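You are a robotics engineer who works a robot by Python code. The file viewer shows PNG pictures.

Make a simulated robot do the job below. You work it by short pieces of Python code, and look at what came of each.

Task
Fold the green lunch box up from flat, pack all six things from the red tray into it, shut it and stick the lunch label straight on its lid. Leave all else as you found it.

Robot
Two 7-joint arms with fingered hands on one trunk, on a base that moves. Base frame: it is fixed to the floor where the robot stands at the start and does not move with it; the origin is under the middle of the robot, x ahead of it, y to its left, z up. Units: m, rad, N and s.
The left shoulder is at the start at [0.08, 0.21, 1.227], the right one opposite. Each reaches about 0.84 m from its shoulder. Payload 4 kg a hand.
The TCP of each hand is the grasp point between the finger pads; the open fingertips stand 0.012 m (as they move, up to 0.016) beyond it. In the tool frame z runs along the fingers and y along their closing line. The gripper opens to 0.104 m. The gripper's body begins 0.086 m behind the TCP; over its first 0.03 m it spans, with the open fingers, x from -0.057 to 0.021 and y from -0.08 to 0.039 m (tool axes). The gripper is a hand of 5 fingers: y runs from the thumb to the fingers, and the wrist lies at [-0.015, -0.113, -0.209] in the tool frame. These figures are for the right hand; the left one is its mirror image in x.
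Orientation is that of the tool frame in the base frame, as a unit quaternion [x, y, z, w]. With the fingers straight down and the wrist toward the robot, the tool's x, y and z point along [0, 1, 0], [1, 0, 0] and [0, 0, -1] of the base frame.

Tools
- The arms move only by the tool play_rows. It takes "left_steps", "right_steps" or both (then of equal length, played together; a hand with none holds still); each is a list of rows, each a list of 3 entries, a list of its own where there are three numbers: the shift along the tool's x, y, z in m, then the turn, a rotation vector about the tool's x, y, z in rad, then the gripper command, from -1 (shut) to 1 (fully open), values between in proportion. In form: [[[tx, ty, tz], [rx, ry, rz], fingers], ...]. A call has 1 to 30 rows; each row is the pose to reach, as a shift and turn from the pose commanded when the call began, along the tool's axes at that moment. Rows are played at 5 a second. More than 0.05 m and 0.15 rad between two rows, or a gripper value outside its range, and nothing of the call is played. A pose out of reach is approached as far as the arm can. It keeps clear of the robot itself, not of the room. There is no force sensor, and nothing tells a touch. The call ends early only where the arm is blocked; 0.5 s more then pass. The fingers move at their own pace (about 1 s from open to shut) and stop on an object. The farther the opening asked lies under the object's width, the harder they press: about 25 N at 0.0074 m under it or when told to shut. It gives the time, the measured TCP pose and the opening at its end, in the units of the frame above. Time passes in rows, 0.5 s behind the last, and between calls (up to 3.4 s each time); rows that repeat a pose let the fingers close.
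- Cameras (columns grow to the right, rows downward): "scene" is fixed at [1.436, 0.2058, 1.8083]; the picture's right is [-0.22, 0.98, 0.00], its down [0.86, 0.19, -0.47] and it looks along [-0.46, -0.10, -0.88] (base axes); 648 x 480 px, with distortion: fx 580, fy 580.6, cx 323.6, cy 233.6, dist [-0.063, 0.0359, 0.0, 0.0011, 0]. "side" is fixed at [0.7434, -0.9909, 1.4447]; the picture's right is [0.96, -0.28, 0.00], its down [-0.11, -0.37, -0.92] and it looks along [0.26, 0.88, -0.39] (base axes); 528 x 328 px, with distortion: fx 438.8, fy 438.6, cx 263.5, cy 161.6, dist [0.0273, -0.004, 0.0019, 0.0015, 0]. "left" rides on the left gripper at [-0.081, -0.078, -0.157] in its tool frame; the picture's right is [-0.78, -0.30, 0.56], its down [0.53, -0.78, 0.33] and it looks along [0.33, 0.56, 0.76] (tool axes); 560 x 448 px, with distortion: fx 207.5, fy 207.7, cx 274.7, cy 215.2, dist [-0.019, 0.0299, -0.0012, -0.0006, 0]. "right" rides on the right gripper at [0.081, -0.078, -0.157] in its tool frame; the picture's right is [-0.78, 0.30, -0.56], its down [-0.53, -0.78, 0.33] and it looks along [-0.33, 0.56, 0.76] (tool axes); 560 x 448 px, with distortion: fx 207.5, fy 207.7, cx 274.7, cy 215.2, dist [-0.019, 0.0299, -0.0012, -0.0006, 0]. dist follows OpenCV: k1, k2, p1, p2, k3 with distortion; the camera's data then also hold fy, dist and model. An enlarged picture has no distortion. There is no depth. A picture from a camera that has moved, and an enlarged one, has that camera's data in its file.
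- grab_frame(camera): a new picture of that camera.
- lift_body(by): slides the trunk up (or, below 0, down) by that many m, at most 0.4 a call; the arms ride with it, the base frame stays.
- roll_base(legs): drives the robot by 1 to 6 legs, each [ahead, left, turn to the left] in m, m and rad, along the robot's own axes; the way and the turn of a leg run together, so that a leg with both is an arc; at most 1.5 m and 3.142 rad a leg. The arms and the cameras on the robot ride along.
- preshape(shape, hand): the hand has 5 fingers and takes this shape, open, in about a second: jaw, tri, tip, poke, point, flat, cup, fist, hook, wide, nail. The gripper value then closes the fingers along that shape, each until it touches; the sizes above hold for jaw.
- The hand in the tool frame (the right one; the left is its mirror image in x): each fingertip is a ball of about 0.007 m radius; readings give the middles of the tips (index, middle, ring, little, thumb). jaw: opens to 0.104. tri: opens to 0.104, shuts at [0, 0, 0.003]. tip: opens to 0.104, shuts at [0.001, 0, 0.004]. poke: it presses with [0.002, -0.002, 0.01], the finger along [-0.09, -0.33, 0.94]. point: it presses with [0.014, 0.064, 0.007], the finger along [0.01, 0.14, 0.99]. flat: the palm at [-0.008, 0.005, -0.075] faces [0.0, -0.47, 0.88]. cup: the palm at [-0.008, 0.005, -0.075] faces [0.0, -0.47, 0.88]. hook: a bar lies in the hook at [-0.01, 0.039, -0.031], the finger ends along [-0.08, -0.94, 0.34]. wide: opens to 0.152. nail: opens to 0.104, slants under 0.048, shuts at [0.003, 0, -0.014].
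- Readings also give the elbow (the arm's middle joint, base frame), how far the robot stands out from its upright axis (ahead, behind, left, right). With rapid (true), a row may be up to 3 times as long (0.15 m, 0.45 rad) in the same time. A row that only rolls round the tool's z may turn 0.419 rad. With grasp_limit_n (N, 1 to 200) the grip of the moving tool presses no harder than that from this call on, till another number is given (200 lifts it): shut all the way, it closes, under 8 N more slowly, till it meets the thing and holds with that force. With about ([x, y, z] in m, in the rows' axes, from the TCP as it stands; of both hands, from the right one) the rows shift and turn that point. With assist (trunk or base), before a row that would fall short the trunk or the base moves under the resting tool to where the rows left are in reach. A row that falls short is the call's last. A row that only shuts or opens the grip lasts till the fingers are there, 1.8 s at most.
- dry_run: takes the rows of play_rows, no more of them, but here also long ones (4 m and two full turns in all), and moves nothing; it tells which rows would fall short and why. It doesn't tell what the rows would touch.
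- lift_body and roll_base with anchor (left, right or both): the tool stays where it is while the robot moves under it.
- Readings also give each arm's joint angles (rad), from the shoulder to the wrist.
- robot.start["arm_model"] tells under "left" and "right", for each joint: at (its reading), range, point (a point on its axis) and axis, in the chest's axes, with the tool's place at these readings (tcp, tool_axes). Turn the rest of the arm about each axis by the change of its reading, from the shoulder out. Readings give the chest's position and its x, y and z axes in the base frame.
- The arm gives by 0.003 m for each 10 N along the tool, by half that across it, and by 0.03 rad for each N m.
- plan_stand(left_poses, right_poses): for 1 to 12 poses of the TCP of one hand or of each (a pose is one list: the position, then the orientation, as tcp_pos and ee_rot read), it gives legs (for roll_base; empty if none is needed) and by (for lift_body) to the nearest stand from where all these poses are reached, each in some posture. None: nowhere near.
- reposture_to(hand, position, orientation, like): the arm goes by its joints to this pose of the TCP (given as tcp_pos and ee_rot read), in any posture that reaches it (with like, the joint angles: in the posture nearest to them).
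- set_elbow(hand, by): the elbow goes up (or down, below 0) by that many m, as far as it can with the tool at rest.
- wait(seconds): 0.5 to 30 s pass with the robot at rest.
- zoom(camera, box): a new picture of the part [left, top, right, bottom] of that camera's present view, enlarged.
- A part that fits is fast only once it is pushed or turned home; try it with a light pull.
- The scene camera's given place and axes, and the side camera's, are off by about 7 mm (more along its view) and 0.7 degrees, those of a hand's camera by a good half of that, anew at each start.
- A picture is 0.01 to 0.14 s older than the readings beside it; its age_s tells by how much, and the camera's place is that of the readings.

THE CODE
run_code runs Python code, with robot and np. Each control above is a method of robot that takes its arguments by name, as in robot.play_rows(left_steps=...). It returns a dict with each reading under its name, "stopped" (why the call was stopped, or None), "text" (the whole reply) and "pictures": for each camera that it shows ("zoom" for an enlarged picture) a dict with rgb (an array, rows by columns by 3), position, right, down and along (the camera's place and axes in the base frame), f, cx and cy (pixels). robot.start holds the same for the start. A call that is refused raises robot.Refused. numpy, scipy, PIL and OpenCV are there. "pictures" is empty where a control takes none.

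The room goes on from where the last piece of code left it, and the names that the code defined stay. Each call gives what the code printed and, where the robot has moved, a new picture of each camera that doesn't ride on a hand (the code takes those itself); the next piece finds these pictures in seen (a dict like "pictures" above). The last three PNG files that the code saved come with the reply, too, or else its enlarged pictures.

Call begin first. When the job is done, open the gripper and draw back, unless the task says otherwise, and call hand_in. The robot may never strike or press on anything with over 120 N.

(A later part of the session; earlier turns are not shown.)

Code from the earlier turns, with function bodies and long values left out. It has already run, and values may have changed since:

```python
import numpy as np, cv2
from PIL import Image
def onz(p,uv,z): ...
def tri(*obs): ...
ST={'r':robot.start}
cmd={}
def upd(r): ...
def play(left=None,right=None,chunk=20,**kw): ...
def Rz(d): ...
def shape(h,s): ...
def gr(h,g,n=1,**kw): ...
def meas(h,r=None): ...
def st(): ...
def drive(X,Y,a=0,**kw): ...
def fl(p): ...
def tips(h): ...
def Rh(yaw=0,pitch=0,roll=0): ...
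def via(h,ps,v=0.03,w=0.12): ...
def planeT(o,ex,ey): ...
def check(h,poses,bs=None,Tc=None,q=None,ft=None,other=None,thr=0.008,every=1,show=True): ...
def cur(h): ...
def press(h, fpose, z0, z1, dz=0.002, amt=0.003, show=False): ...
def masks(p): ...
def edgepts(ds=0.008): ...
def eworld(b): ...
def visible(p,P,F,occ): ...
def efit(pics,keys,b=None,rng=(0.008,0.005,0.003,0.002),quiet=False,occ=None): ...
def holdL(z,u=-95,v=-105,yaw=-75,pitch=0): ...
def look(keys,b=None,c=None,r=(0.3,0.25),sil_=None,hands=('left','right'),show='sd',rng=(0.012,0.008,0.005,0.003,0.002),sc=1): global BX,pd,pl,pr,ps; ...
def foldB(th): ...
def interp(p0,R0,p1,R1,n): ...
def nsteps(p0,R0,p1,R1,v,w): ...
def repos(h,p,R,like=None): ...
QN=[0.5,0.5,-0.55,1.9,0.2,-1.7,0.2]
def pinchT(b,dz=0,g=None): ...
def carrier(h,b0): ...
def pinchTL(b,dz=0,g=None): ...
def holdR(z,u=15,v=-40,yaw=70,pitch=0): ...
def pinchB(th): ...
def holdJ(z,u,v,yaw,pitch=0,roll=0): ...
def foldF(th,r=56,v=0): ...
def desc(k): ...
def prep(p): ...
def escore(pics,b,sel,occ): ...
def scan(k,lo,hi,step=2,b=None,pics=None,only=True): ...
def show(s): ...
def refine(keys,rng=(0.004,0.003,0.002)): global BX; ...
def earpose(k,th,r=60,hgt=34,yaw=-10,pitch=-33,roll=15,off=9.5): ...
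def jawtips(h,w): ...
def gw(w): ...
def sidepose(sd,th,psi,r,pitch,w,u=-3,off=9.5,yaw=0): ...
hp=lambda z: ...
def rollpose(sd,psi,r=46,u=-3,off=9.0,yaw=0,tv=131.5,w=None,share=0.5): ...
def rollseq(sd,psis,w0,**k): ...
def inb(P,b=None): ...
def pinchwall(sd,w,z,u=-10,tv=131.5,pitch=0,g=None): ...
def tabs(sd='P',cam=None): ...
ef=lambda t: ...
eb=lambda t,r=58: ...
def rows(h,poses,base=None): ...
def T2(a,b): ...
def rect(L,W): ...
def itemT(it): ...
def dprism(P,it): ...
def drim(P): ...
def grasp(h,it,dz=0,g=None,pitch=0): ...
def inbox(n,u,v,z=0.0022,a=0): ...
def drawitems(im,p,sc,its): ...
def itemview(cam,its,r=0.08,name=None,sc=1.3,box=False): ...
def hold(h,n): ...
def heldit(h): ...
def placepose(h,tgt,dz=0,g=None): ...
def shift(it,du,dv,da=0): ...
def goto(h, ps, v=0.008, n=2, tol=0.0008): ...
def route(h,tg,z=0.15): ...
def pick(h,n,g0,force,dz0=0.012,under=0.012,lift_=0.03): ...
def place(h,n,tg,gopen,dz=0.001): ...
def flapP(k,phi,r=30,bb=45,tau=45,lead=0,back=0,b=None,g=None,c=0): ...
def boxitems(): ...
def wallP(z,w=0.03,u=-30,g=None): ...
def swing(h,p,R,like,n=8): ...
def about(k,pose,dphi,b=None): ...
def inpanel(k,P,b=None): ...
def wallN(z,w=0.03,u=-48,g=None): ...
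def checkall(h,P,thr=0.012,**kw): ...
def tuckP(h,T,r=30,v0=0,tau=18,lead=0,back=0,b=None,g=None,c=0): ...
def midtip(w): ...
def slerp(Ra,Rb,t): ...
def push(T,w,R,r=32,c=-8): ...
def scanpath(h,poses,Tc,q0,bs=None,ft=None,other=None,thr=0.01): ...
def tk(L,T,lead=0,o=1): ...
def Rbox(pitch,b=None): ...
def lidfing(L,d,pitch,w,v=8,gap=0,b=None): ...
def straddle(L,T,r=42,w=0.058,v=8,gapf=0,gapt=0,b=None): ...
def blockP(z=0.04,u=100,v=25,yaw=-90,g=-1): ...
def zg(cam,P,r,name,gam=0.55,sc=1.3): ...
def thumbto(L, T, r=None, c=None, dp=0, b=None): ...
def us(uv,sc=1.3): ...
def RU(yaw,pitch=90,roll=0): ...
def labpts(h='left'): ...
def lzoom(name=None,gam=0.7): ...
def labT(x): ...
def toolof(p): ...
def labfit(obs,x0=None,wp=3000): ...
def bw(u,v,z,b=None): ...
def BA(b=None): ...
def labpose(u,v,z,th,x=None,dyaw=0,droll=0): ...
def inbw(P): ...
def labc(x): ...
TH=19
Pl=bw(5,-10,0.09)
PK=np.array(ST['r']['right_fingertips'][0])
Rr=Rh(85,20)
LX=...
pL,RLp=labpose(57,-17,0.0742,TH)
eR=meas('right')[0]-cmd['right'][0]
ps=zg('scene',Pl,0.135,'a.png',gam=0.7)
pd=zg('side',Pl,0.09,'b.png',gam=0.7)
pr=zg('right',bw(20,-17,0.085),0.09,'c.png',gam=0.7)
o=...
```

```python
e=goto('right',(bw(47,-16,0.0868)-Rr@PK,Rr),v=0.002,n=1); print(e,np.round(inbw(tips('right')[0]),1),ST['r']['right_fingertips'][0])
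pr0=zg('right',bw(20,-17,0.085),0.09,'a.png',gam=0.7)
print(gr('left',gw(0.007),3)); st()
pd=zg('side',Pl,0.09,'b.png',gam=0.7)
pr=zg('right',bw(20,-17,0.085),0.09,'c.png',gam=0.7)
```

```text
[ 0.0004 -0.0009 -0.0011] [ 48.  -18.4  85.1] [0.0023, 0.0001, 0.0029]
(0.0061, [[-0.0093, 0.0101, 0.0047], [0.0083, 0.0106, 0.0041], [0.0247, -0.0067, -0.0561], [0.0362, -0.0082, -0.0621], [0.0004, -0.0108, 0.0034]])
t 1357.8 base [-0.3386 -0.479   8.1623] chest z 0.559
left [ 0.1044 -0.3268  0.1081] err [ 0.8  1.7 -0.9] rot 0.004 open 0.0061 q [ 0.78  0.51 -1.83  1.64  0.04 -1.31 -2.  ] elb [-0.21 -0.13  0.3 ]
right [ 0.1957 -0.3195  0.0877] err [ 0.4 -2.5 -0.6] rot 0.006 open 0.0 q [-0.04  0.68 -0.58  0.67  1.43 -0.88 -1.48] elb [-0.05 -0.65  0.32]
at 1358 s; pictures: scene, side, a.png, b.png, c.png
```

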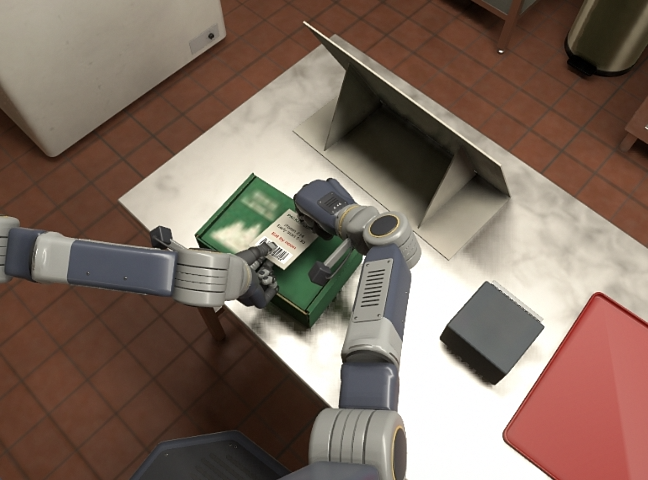

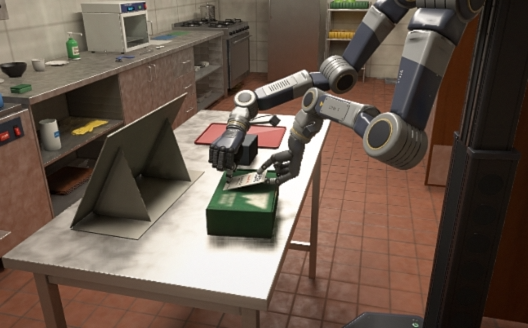

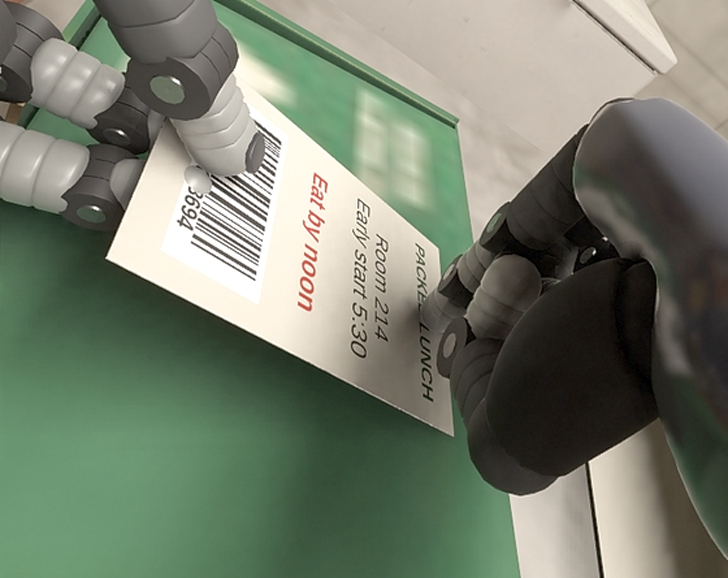

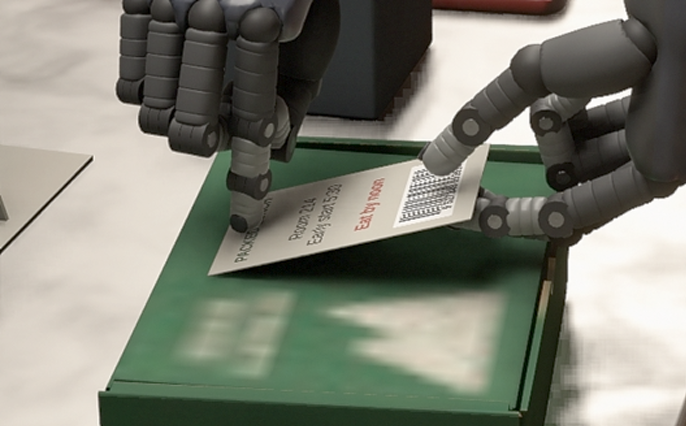

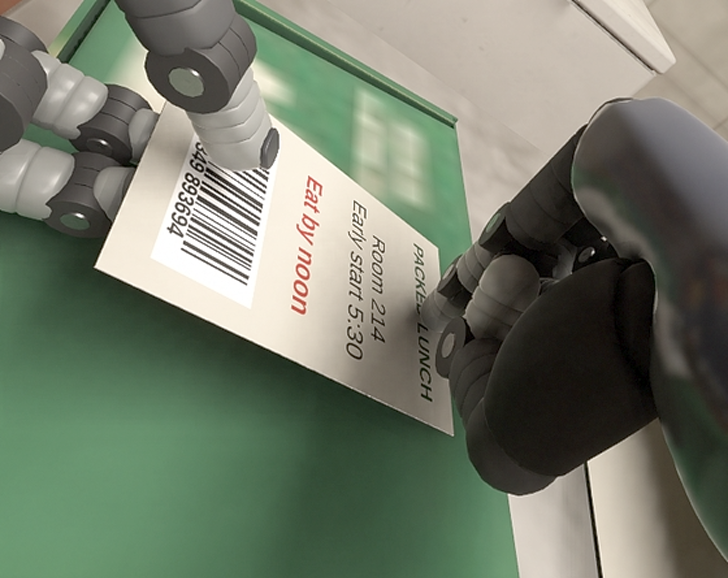

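```python
ub=Rz(BA())@np.array([1.,0,0])
play(right=via('right',[(cmd['right'][0]+[0,0,-0.0008],Rr)],v=0.002))
play(left=via('left',[(cmd['left'][0]-0.007*ub,RLp)],v=0.002)); st(); print(np.round(inbw(tips('right')[0]),1),ST['r']['right_fingertips'][0])
pd=zg('side',Pl,0.09,'b.png',gam=0.7)
pr=zg('right',bw(20,-17,0.085),0.09,'c.png',gam=0.7)
```

```text
t 1359.4 base [-0.3386 -0.479   8.1623] chest z 0.559
left [ 0.0975 -0.3281  0.1087] err [ 0.8  1.3 -0.3] rot 0.005 open 0.0061 q [ 0.8   0.51 -1.86  1.66  0.03 -1.32 -1.99] elb [-0.21 -0.13  0.3 ]
right [ 0.1963 -0.3179  0.0889] err [ 1.  -0.9  1.4] rot 0.006 open 0.0 q [-0.04  0.68 -0.58  0.66  1.43 -0.88 -1.48] elb [-0.05 -0.65  0.32]
[ 48.7 -18.   86.1] [0.0021, -0.0008, 0.0027]
at 1359 s; pictures: scene, side, b.png, c.png
```

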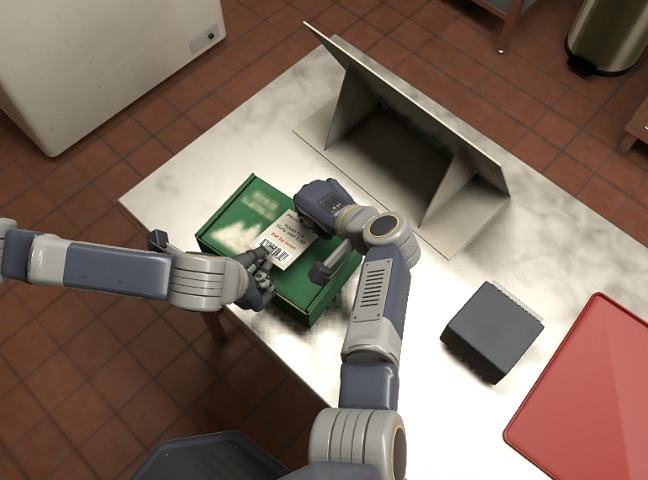

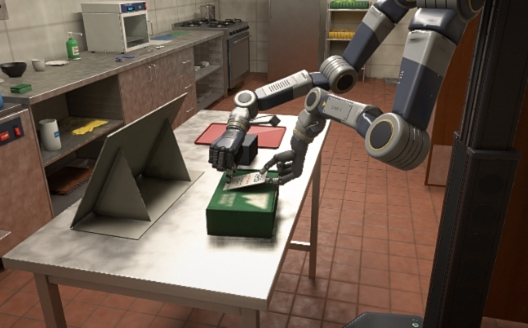

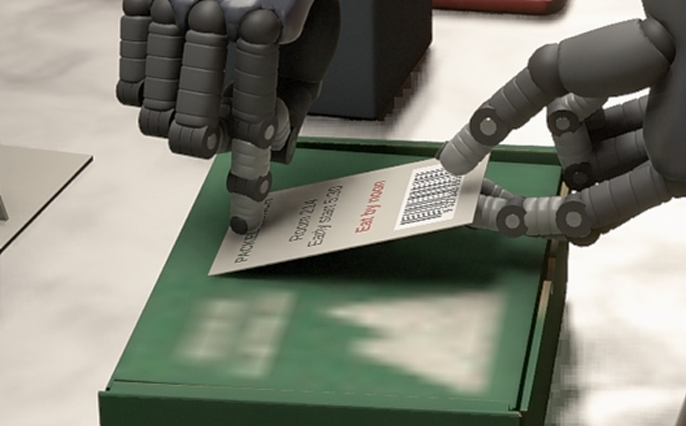

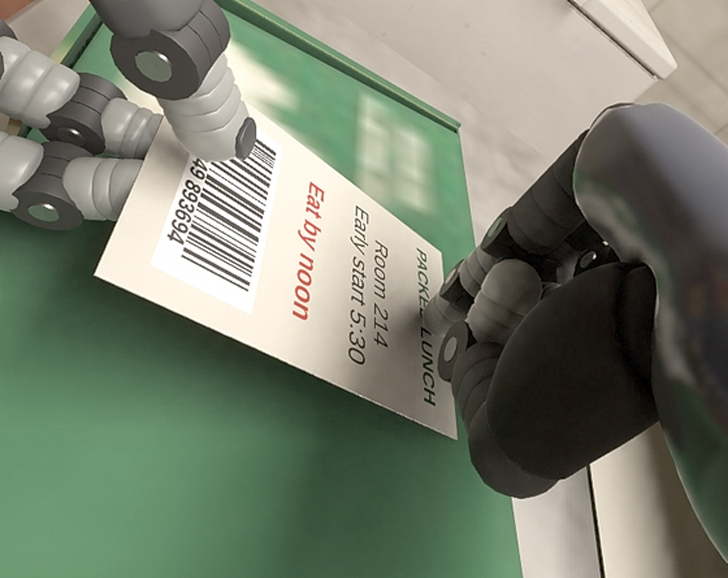

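```python
play(left=via('left',[(cmd['left'][0]-0.016*ub,RLp)],v=0.002)+[(cmd['left'][0]-0.024*ub,RLp),(cmd['left'][0]-0.034*ub,RLp)]); st(); print(np.round(inbw(tips('right')[0]),1),ST['r']['right_fingertips'][0])
ps=zg('scene',Pl,0.135,'a.png',gam=0.7)
pd=zg('side',Pl,0.09,'b.png',gam=0.7)
pr=zg('right',bw(0,-17,0.075),0.11,'c.png',gam=0.7)
```

```text
t 1362.0 base [-0.3386 -0.479   8.1623] chest z 0.559
left [ 0.0637 -0.3335  0.1092] err [0.6 0.6 0.2] rot 0.005 open 0.0061 q [ 0.92  0.5  -2.04  1.74 -0.03 -1.35 -1.92] elb [-0.23 -0.12  0.3 ]
right [ 0.1962 -0.3178  0.0886] err [ 0.9 -0.8  1.1] rot 0.006 open 0.0 q [-0.04  0.68 -0.58  0.66  1.43 -0.88 -1.48] elb [-0.06 -0.66  0.32]
[ 48.7 -17.9  85.8] [0.0021, -0.0008, 0.0027]
at 1362 s; pictures: scene, side, a.png, b.png, c.png
```

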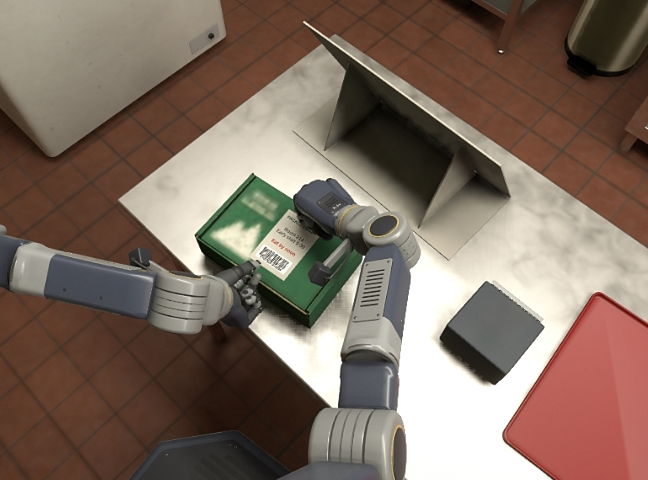

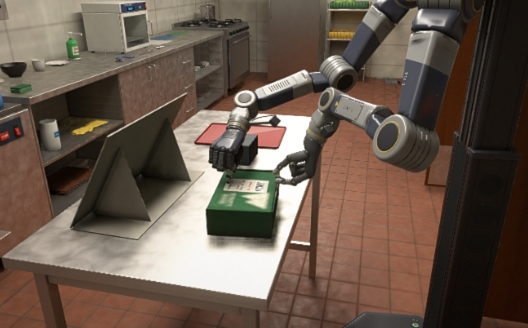

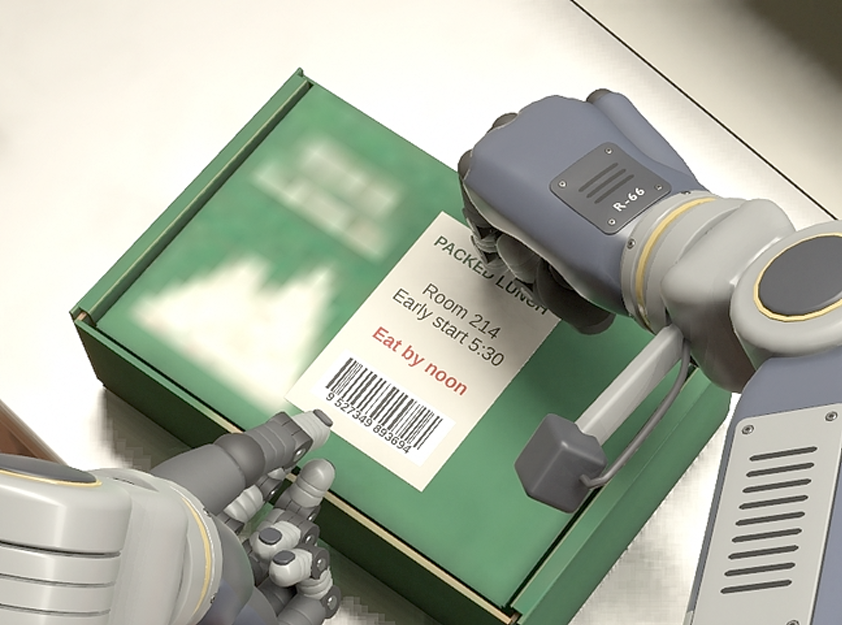

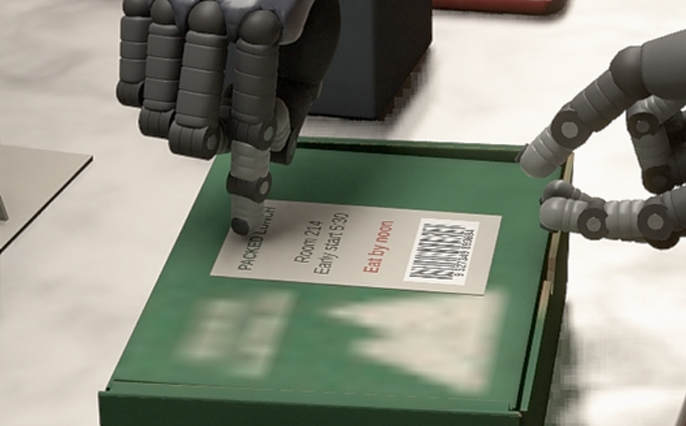

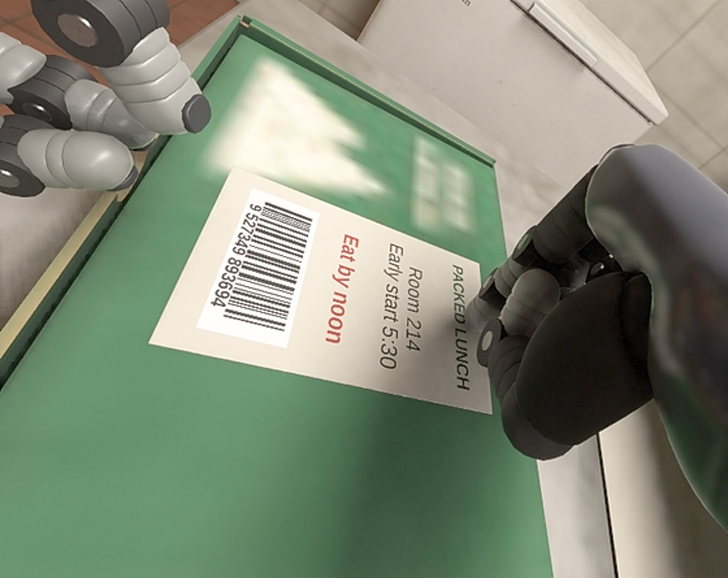

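```python
o={'B':[(ps,us((441,211))),(pd,us((210,275)))],'D':[(ps,us((421,491))),(pd,us((502,216))),(pr,us((149,343)))],'C':[(ps,us((284,397))),(pd,us((484,295))),(pr,us((234,168)))]}
for k,v in o.items():
    X,res=tri(*v); print(k,np.round(inbw(X),1),res)
for uv in [(441,211),(284,397),(421,491),(313,84),(96,326)]: print('s',uv,np.round(inbw(onz(ps,us(uv),0.0745)),1))
for uv in [(149,343),(234,168),(479,265),(492,414),(495,165),(553,578)]: print('r',uv,np.round(inbw(onz(pr,us(uv),0.0745)),1))
P=[(cmd['left'][0]-0.02*ub+[0,0,0.02],RLp),(np.array([0.06,-0.13,0.20]),RU(8,75))]
checkall('left',P,thr=0.02,other=cur('right'))
```

```text
B [57.4 22.  75.4] [0.0001, 0.0001]
D [-55.6 -54.1  71.9] [0.0003, 0.0006, 0.0008]
C [-55.5  21.4  71.7] [0.0003, 0.0008, 0.001]
s (441, 211) [57.7 22.4 74.5]
s (284, 397) [-56.6  20.4  74.5]
s (421, 491) [-56.7 -54.9  74.5]
s (313, 84) [ 77.1 112.8  74.5]
s (96, 326) [-78.5 109.5  74.5]
r (149, 343) [-54.8 -55.3  74.5]
r (234, 168) [-54.5  18.5  74.5]
r (479, 265) [60.2 22.7 74.5]
r (492, 414) [ 60.3 -53.3  74.5]
r (495, 165) [ 81.6 119.8  74.5]
r (553, 578) [  80.9 -105.5   74.5]
left rows 13 ikerr 0.000 margin 0.26 q [ 1.4  1.3 -2.3  2.   0.2 -0.8 -1.8] {}
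at 1362 s; pictures: none, as the robot has not moved
```

```python
P=[(cmd['left'][0]-0.012*ub+[0,0,0.015],RLp),(np.array([0.07,-0.24,0.19]),RU(8,75))]
checkall('left',P,thr=0.02,other=cur('right'))
play(left=via('left',P,v=0.02)); st()
q1=swing('left',np.array([0.05,-0.16,0.28]),Rh(8,0),QN if np.ndim(QN)==1 else QN['left'],n=8)
```

```text
left rows 7 ikerr 0.000 margin 0.33 q [ 1.2  0.9 -2.2  2.   0.  -1.2 -1.8] {}
t 1364.4 base [-0.3386 -0.479   8.1623] chest z 0.559
left [ 0.0708 -0.2384  0.1899] err [ 0.8  1.6 -0.1] rot 0.004 open 0.0061 q [ 1.26  0.85 -2.23  2.04  0.01 -1.19 -1.9 ] elb [-0.26 -0.03  0.37]
right [ 0.1962 -0.3174  0.0887] err [ 0.9 -0.3  1.2] rot 0.006 open 0.0 q [-0.04  0.68 -0.58  0.66  1.43 -0.88 -1.49] elb [-0.05 -0.65  0.32]
[ 0.74  0.26 -0.53  2.13  0.24 -1.71 -0.08] 4.031969645680872e-06
[ 0.07 -0.24  0.19] elb [-0.27 -0.03  0.37] {}
[ 0.1  -0.23  0.24] elb [-0.26 -0.05  0.35] {}
[ 0.12 -0.21  0.27] elb [-0.25 -0.07  0.33] {}
[ 0.12 -0.2   0.29] elb [-0.24 -0.1   0.31] {}
[ 0.11 -0.18  0.3 ] elb [-0.24 -0.12  0.29] {}
[ 0.1  -0.17  0.3 ] elb [-0.24 -0.15  0.28] {}
[ 0.08 -0.17  0.29] elb [-0.25 -0.18  0.27] {}
[ 0.05 -0.16  0.28] elb [-0.26 -0.21  0.26] {}
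at 1364 s; pictures: scene, side
```

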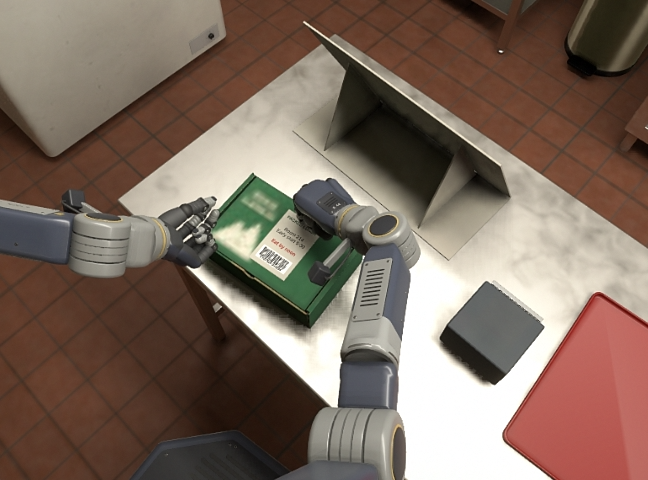

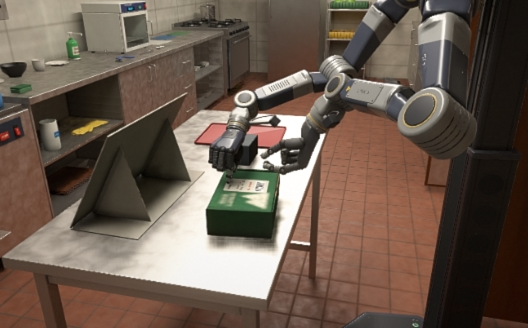

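```python
r=repos('left',np.array([0.05,-0.16,0.28]),Rh(8,0),q1); print(r['stopped'])
def dab(u,v,zs=(0.0825,0.080,0.0785,0.077,0.0755,0.074),amt=0.0035,R=None,hold=4,show=False):
    R=Rr if R is None else R; PK=np.array([0.0022,-0.0005,0.0028])
    here=cmd['right'][0].copy(); tgt=bw(u,v,0.092)-R@PK; here[2]=max(here[2],tgt[2])
    play(right=via('right',[(here,cmd['right'][1]),(tgt,R)],v=0.012))
    e0=meas('right')[0]-cmd['right'][0]; log=[]
    for z in zs:
        play(right=via('right',[(bw(u,v,z)-R@PK,R)],v=0.003))
        lag=meas('right')[0][2]-cmd['right'][0][2]; log.append((round(z*1000,1),round(lag*1000,1),round(inbw(tips('right')[0])[2],1)))
        if lag>amt: break
    play(right=[(cmd['right'][0],R)]*hold)
    print((u,v),'e0',np.round(e0*1000,1),log,'tip',np.round(inbw(tips('right')[0]),1),ST['r']['right_fingertips'][0])
    if show:
        zg('side',Pl,0.09,'b.png',gam=0.7); zg('right',bw(0,-17,0.075),0.11,'c.png',gam=0.7)
    play(right=via('right',[(tgt,R)],v=0.006))
dab(0,-17,show=True); st()
```

```text
None
(0, -17) e0 [ 0.3  0.1 -0.2] [(82.5, np.float64(-0.4), np.float64(82.1)), (80.0, np.float64(0.6), np.float64(80.6)), (78.5, np.float64(2.0), np.float64(80.5)), (77.0, np.float64(3.3), np.float64(80.3)), (75.5, np.float64(4.7), np.float64(80.2))] tip [ -0.5 -17.5  80.2] [0.0021, -0.0008, 0.0027]
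t 1374.6 base [-0.3386 -0.479   8.1623] chest z 0.56
left [ 0.0518 -0.1604  0.2803] err [1.2 0.  0. ] rot 0.007 open 0.0061 q [ 0.77  0.26 -0.55  2.14  0.26 -1.7  -0.08] elb [-0.26 -0.21  0.27]
right [ 0.1475 -0.3255  0.0941] err [-0.4 -1.5 -0.7] rot 0.006 open 0.0 q [ 0.08  0.51 -0.66  0.96  1.29 -0.89 -1.33] elb [-0.1  -0.68  0.29]
at 1375 s; pictures: scene, side, b.png, c.png
```

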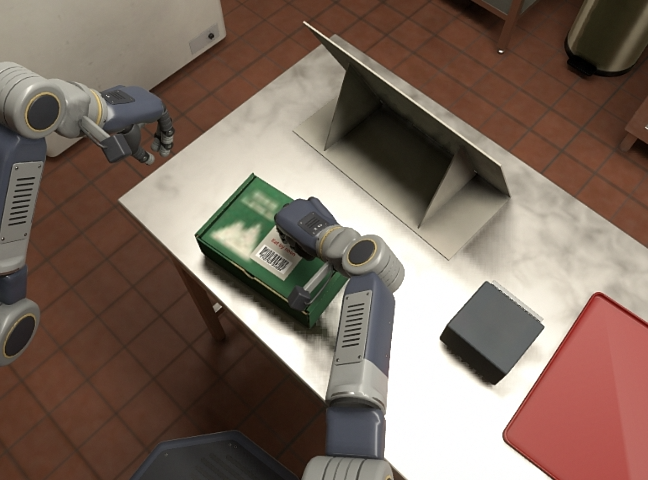

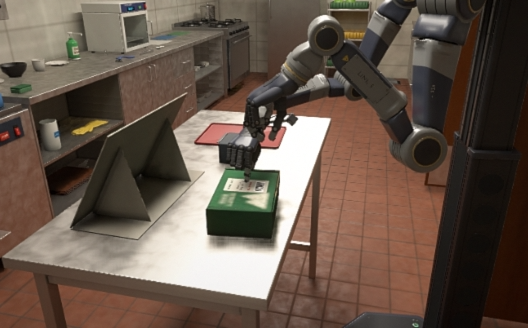

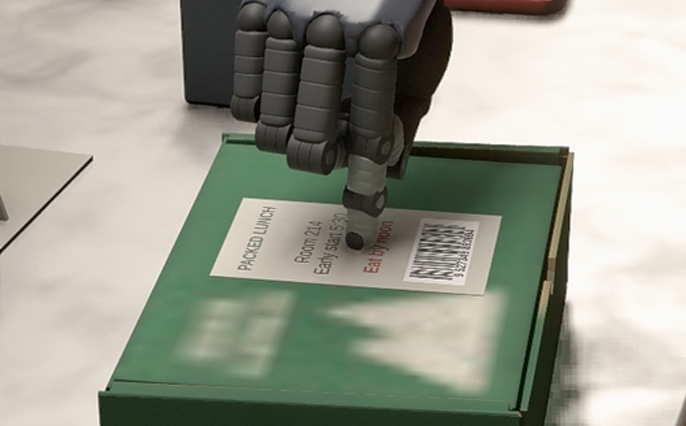

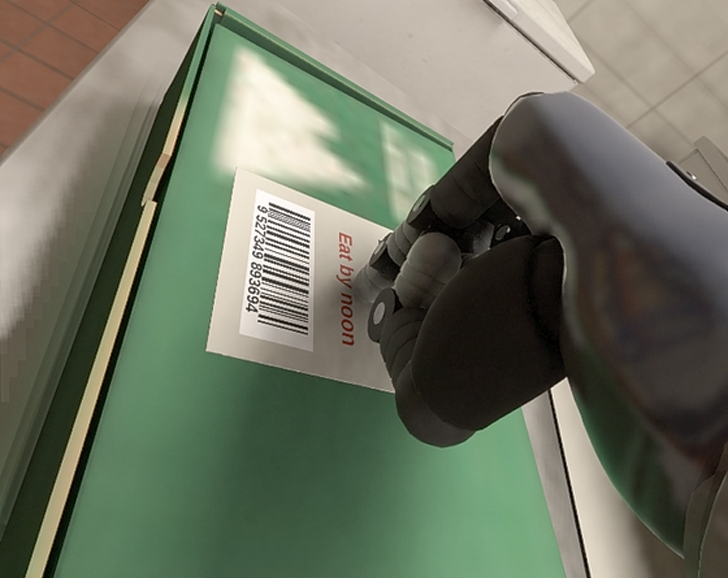

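```python
for u,v in [(-44,-17),(-44,9),(0,10),(45,10),(45,-17),(45,-43),(0,-43),(-44,-43)]:
    z0=0.0805+u*0.00002
    dab(u,v,zs=(z0,z0-0.002,z0-0.0035,z0-0.005),amt=0.003,hold=3)
st()
```

```text
(-44, -17) e0 [ 0.8 -0.  -1.2] [(79.6, np.float64(-0.0), np.float64(80.4)), (77.6, np.float64(1.8), np.float64(80.2)), (76.1, np.float64(3.2), np.float64(80.1))] tip [-43.3 -17.   80.1] [0.0022, 0.0012, 0.0026]
(-44, 9) e0 [-0.6 -0.2 -1. ] [(79.6, np.float64(-1.1), np.float64(78.6)), (77.6, np.float64(0.7), np.float64(78.6)), (76.1, np.float64(2.1), np.float64(78.5)), (74.6, np.float64(3.4), np.float64(78.3))] tip [-43.   10.8  78.2] [0.0019, 0.0002, 0.0034]
(0, 10) e0 [ 0.  -0.8 -1.2] [(80.5, np.float64(-0.8), np.float64(79.1)), (78.5, np.float64(1.3), np.float64(79.5)), (77.0, np.float64(3.2), np.float64(79.9))] tip [ 0.3 10.9 80.4] [0.002, 0.0007, 0.0035]
(45, 10) e0 [-1.1  0.8 -0.8] [(81.4, np.float64(-0.1), np.float64(80.0)), (79.4, np.float64(1.7), np.float64(81.7)), (77.9, np.float64(3.1), np.float64(81.6))] tip [45.7 11.  81.7] [0.0018, 0.0003, 0.0025]
(45, -17) e0 [-1.  -0.1 -2.6] [(81.4, np.float64(0.1), np.float64(81.5)), (79.4, np.float64(1.8), np.float64(81.2)), (77.9, np.float64(2.8), np.float64(80.4)), (76.4, np.float64(4.0), np.float64(80.1))] tip [ 44.9 -15.4  80.2] [0.0027, 0.0003, 0.0034]
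(45, -43) e0 [-1.2  0.2 -2.1] [(81.4, np.float64(0.1), np.float64(82.0)), (79.4, np.float64(2.2), np.float64(82.0)), (77.9, np.float64(3.1), np.float64(81.4))] tip [ 46.5 -43.   81.4] [0.0014, 0.0001, 0.0026]
(0, -43) e0 [ 1.2 -1.6 -1.6] [(80.5, np.float64(0.5), np.float64(80.4)), (78.5, np.float64(2.9), np.float64(81.3)), (77.0, np.float64(3.1), np.float64(80.0))] tip [  0.8 -43.7  80.1] [0.0026, -0.0006, 0.0029]
(-44, -43) e0 [-1.3 -0.8 -1.3] [(79.6, np.float64(0.5), np.float64(79.5)), (77.6, np.float64(2.2), np.float64(80.5)), (76.1, np.float64(3.6), np.float64(80.4))] tip [-43.4 -44.1  76.7] [0.0015, -0.0011, 0.0036]
t 1419.9 base [-0.3386 -0.479   8.1623] chest z 0.561
left [ 0.0506 -0.1597  0.2805] err [-0.1  0.8  0.2] rot 0.007 open 0.0061 q [ 0.77  0.26 -0.55  2.14  0.26 -1.7  -0.08] elb [-0.26 -0.21  0.27]
right [ 0.1081 -0.3561  0.094 ] err [ 0.1 -0.2 -0.8] rot 0.003 open 0.0 q [ 0.24  0.33 -0.71  1.18  1.17 -0.97 -1.31] elb [-0.15 -0.7   0.27]
at 1420 s; pictures: scene, side
```

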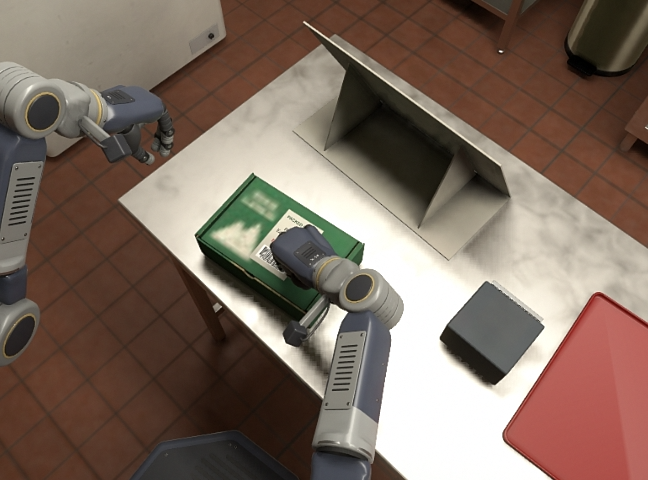

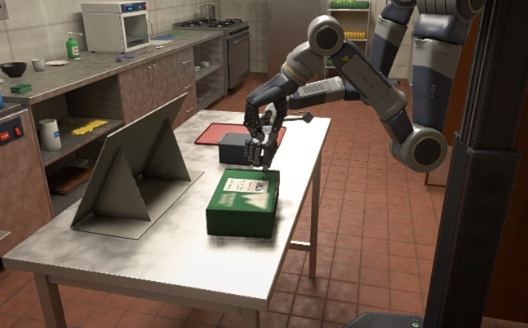

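```python
P=[(cmd['right'][0]+[0,0,0.05],Rr),(bw(-20,-190,0.22),Rh(60,15))]
checkall('right',P,thr=0.02,other=cur('left'))
play(right=via('right',P,v=0.025)); st()
ps=zg('scene',bw(0,0,0.06),0.135,'a.png',gam=0.7)
pd=zg('side',bw(0,0,0.06),0.11,'b.png',gam=0.7)
pr=zg('right',bw(0,0,0.06),0.15,'c.png',gam=0.7)
```

```text
right rows 12 ikerr 0.000 margin 0.71 q [ 0.6  0.2 -0.6  1.7  0.8 -1.3 -0.8] {}
t 1422.4 base [-0.3386 -0.479   8.1623] chest z 0.561
left [ 0.0508 -0.1597  0.2804] err [0.2 0.7 0.1] rot 0.007 open 0.0061 q [ 0.77  0.26 -0.55  2.14  0.26 -1.7  -0.08] elb [-0.26 -0.21  0.27]
right [ 0.1505 -0.4995  0.2172] err [ 0.5 -2.1 -2.8] rot 0.006 open 0.0 q [ 0.58  0.23 -0.6   1.75  0.8  -1.3  -0.81] elb [-0.19 -0.71  0.26]
at 1422 s; pictures: scene, side, a.png, b.png, c.png
```

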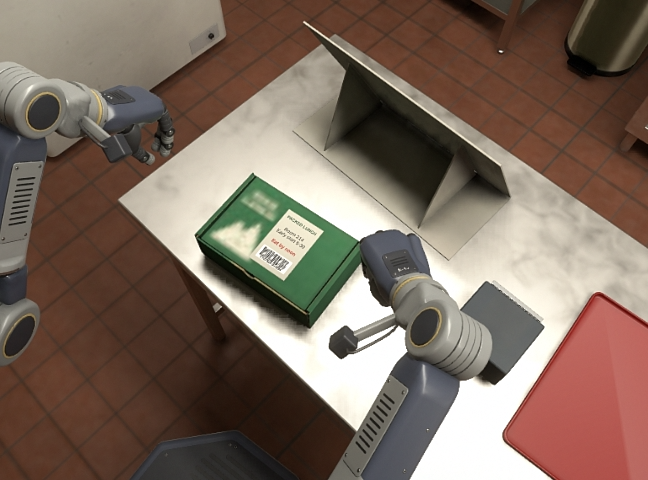

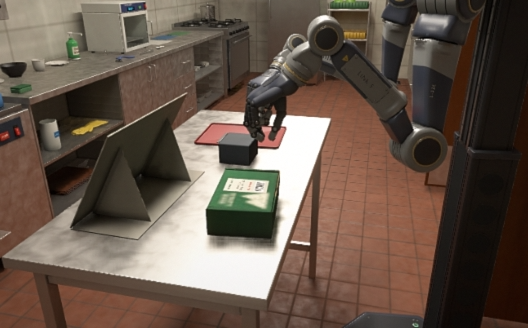

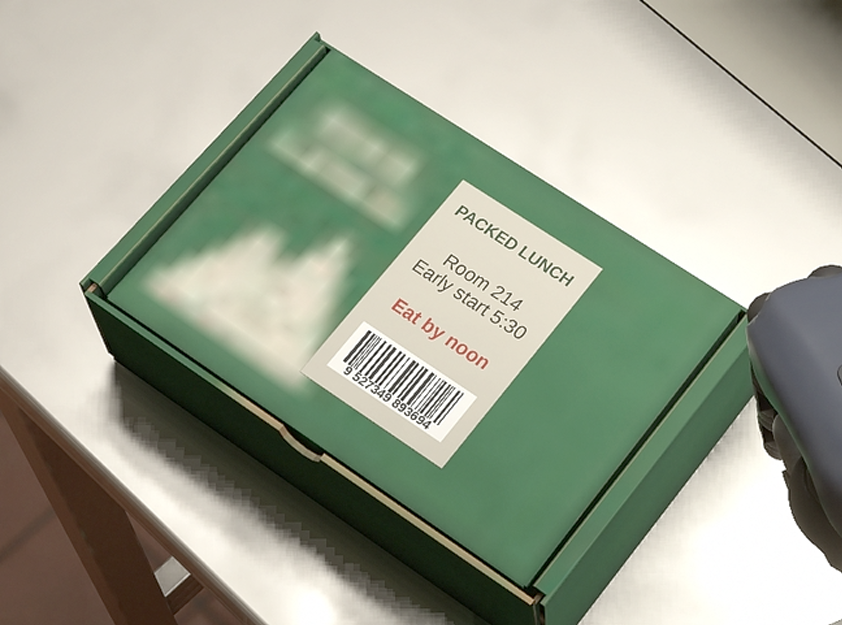

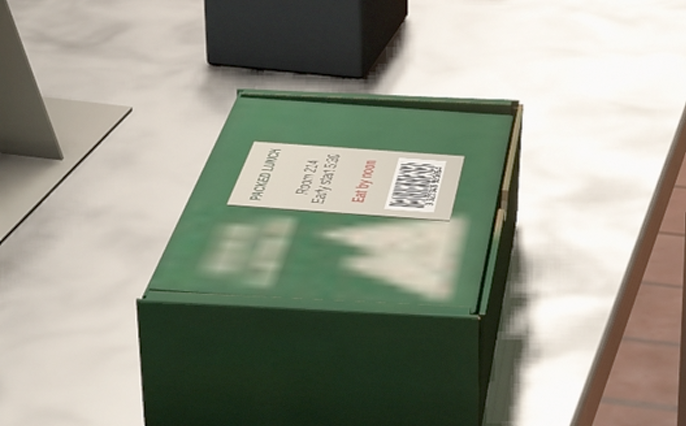

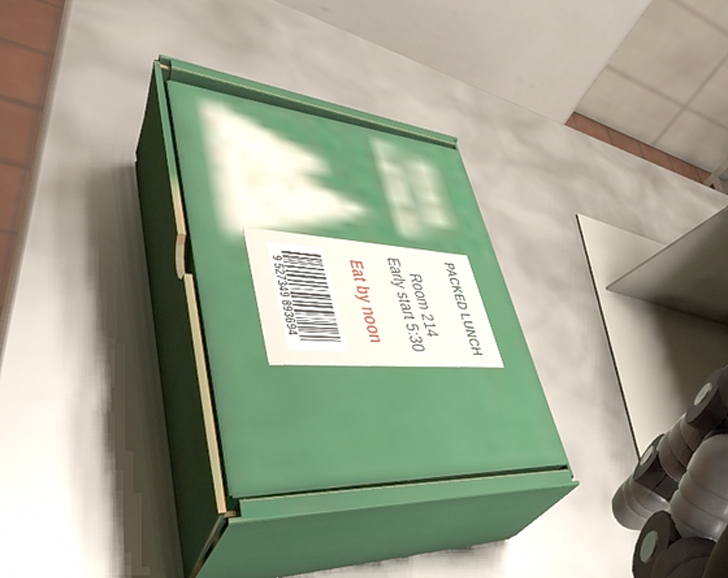

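```python
o={'B':[(ps,us((463,180))),(pd,us((228,205))),(pr,us((467,255)))],'A':[(ps,us((602,268))),(pd,us((254,141))),(pr,us((503,368)))],
   'D':[(ps,us((443,467))),(pd,us((464,156))),(pr,us((269,365)))],'C':[(ps,us((302,372))),(pd,us((450,220))),(pr,us((245,229)))],
   'lidFP':[(ps,us((107,298))),(pr,us((168,81)))],'lidFN':[(ps,us((526,588))),(pr,us((230,496)))],'lidBP':[(ps,us((330,50))),(pd,us((148,289))),(pr,us((455,150)))]}
Q={}
for k,v in o.items():
    X,res=tri(*v); Q[k]=inbw(X); print(k,np.round(Q[k],1),res)
ang=lambda a,b: np.degrees(np.arctan2(*(Q[b]-Q[a])[[1,0]]))
print('label long',ang('C','B'),ang('D','A'),'short',ang('A','B')-90,ang('D','C')-90,'lid side',ang('lidFP','lidBP'),'lid front',ang('lidFN','lidFP')-90)
print('slope deg',np.degrees(np.arctan2((Q['A']+Q['B']-Q['C']-Q['D'])[2]/2,113.8)))
```

```text
B [57.9 21.6 75.3] [0.0002, 0.0008, 0.0009]
A [ 58.  -54.4  75.4] [0.0006, 0.0001, 0.0006]
D [-55.4 -54.7  71.9] [0.0003, 0.0004, 0.0003]
C [-55.4  20.4  71.6] [0.0004, 0.0008, 0.001]
lidFP [-76.1 112.6  68.6] [0.0006, 0.0006]
lidFN [ -78.1 -114.8   75.1] [0.0002, 0.0002]
lidBP [ 77.4 112.3  74.1] [0.0007, 0.0005, 0.0005]
label long 0.6125293174235399 0.1421332506831217 short 0.12087251295920964 0.009379277641073713 lid side -0.10058216295486973 lid front -0.5016148416183768
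slope deg 1.7653573134295015
at 1422 s; pictures: none, as the robot has not moved
```

```python
PK=np.array([0.0022,-0.0005,0.0028]); fp=lambda u,v,z:(bw(u,v,z)-Rr@PK,Rr)
ref=zg('scene',bw(0,0,0.06),0.135,'tmp_.png',gam=0.7)
play(right=via('right',[fp(0,-60,0.15),fp(10,-14,0.092)],v=0.025))
play(right=via('right',[fp(10,-14,0.0785)],v=0.003)); print(np.round((meas('right')[0]-cmd['right'][0])*1000,1),np.round(inbw(tips('right')[0]),1))
d0=zg('side',Pl,0.09,'a.png',gam=0.7)
play(right=via('right',[fp(0,-14,0.0783)],v=0.0015)); print(np.round((meas('right')[0]-cmd['right'][0])*1000,1),np.round(inbw(tips('right')[0]),1))
d1=zg('side',Pl,0.09,'b.png',gam=0.7)
play(right=via('right',[fp(0,-14,0.095)],v=0.005))
```

```text
[-0.1  1.   1.7] [ 10.3 -13.3  79.7]
[2.1 0.6 1.3] [  3.1 -10.2  79.6]
at 1429 s; pictures: scene, side, tmp_.png, a.png, b.png
```

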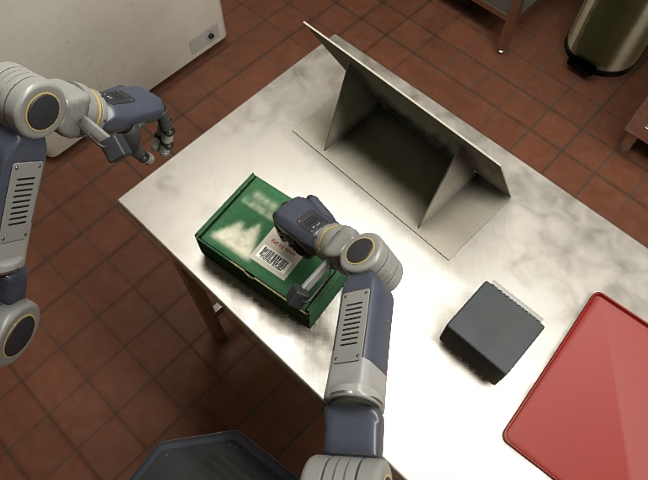

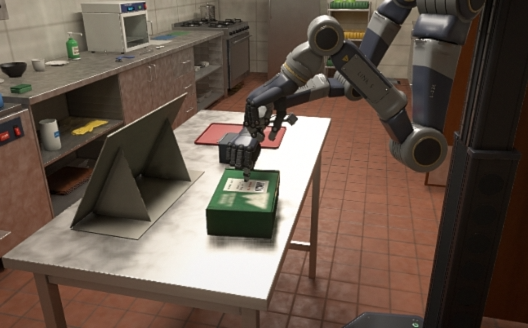

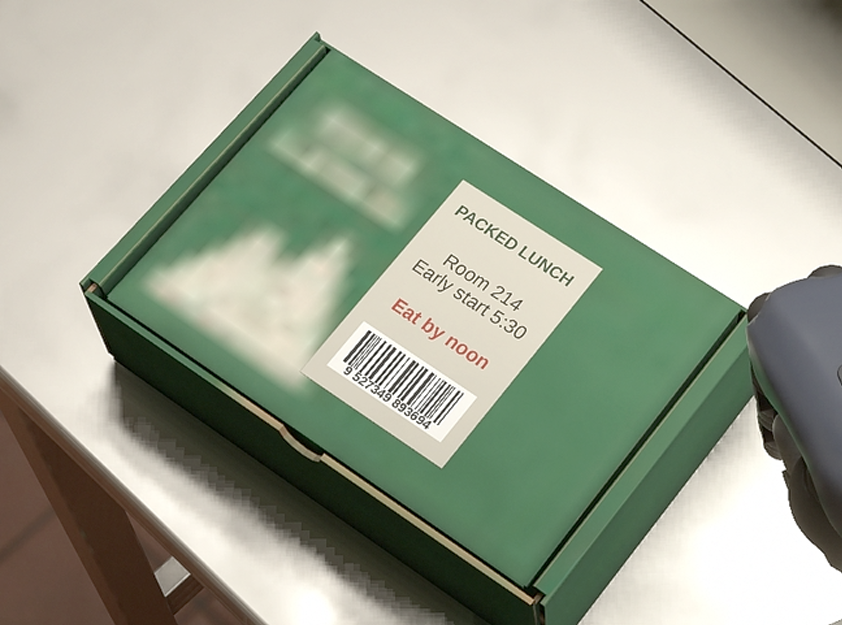

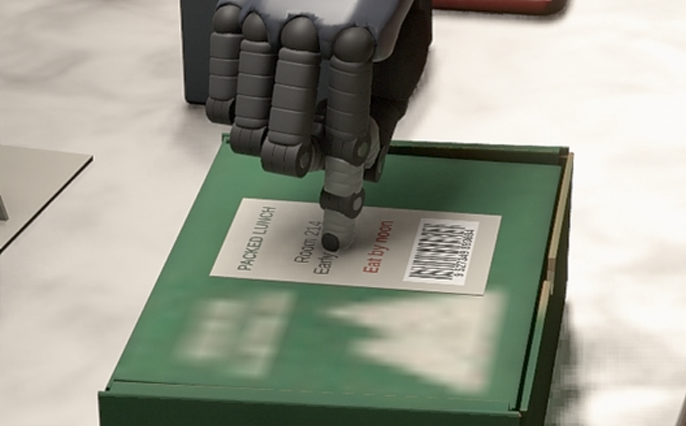

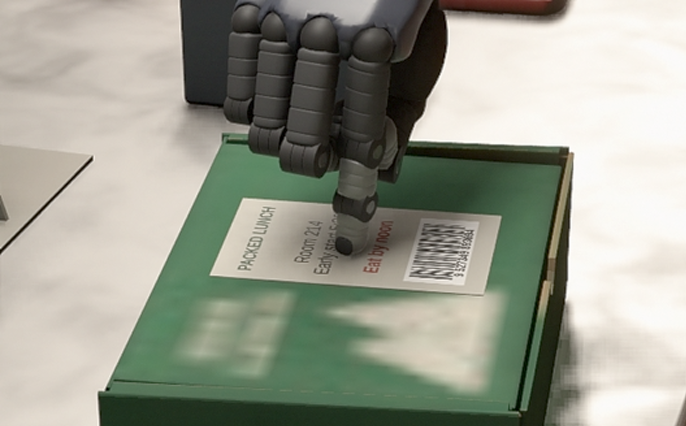

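```python
P=[(cmd['right'][0]+[0,0,0.05],Rr),(bw(-20,-190,0.22),Rh(60,15)),(np.array([0.09,-0.62,0.28]),Rh(8,0))]
checkall('right',P,thr=0.02,other=cur('left'))
play(right=via('right',P,v=0.025))
shape('right','jaw'); shape('left','jaw')
r=drive(-0.50,-0.40,8); print(r['stopped']); st()
upd(robot.wait(seconds=15))
ps=zg('scene',bw(0,0,0.06),0.15,'a.png',gam=0.7)
pd=zg('side',bw(0,0,0.05),0.13,'b.png',gam=0.7)
pl=zg('left',bw(0,0,0.05),0.17,'c.png',gam=0.6)
print(ST['r']['left_opening'],ST['r']['right_opening'])
```

```text
right rows 21 ikerr 0.000 margin 0.28 q [ 0.6  0.1 -0.6  2.3  0.1 -1.7  0.1] {}
base [-0.5012 -0.4022  8.105 ] [0.505, 0.27, 0.323, 0.298]
None
t 1437.3 base [-0.5012 -0.4022  8.105 ] chest z 0.56
left [-0.1122 -0.081   0.2802] err [0. 0. 0.] rot 0.0 open 0.0983 q [ 0.77  0.26 -0.55  2.14  0.26 -1.7  -0.08] elb [-0.42 -0.13  0.27]
right [-0.0701 -0.541   0.2796] err [0. 0. 0.] rot 0.0 open 0.0961 q [ 0.55  0.13 -0.54  2.25  0.06 -1.72  0.04] elb [-0.37 -0.61  0.26]
0.0983 0.0961
at 1454 s; pictures: scene, side, a.png, b.png, c.png
```

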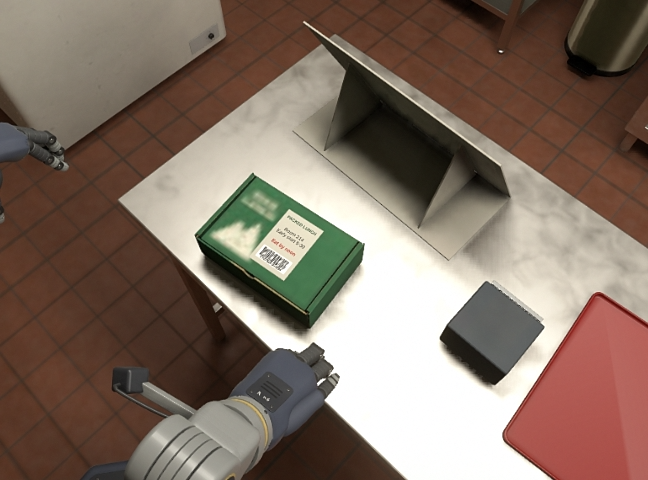

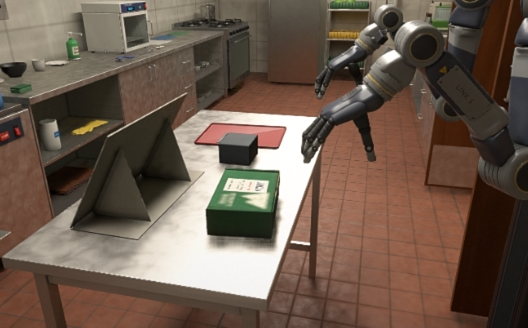

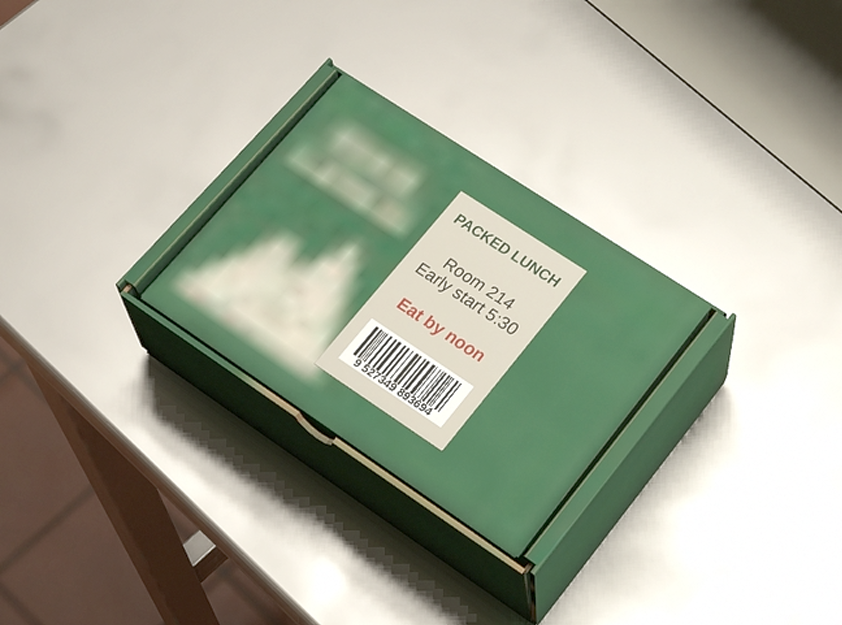

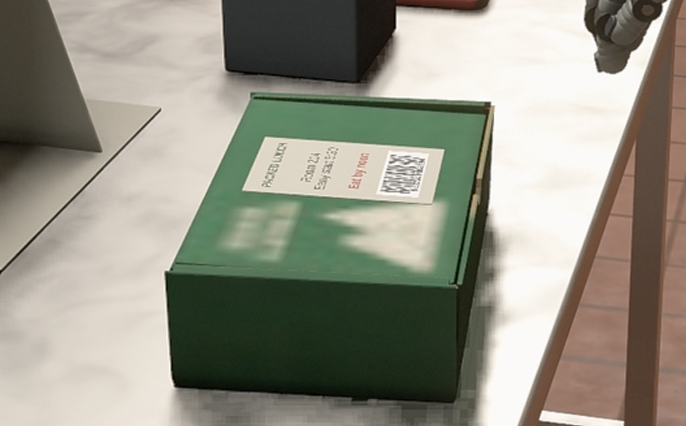

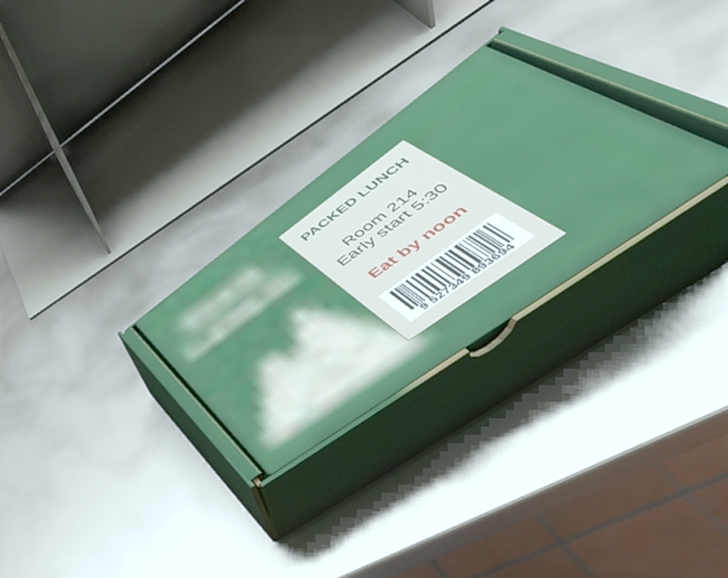

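```python
s0=robot.start['pictures']; 
a=np.hstack([s0['scene']['rgb'],seen['scene']['rgb']]); Image.fromarray(a).save('a.png')
b=np.hstack([s0['side']['rgb'],seen['side']['rgb']]); Image.fromarray(b).save('b.png')
```

```text
at 1454 s; pictures: a.png, b.png
```

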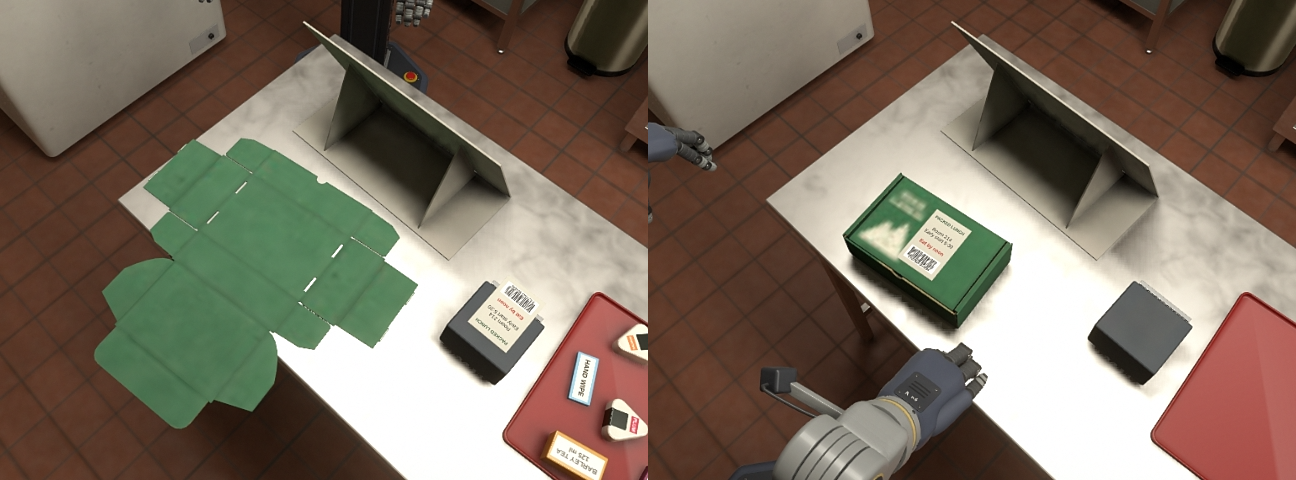

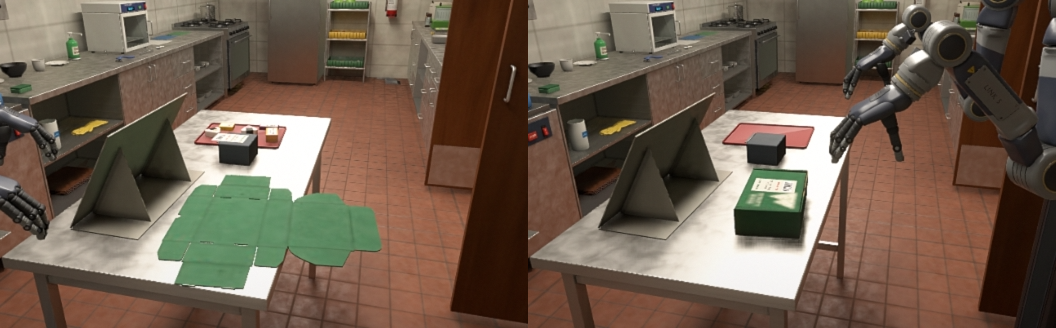

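Request:
hand_in()

```text
Handed in.
```

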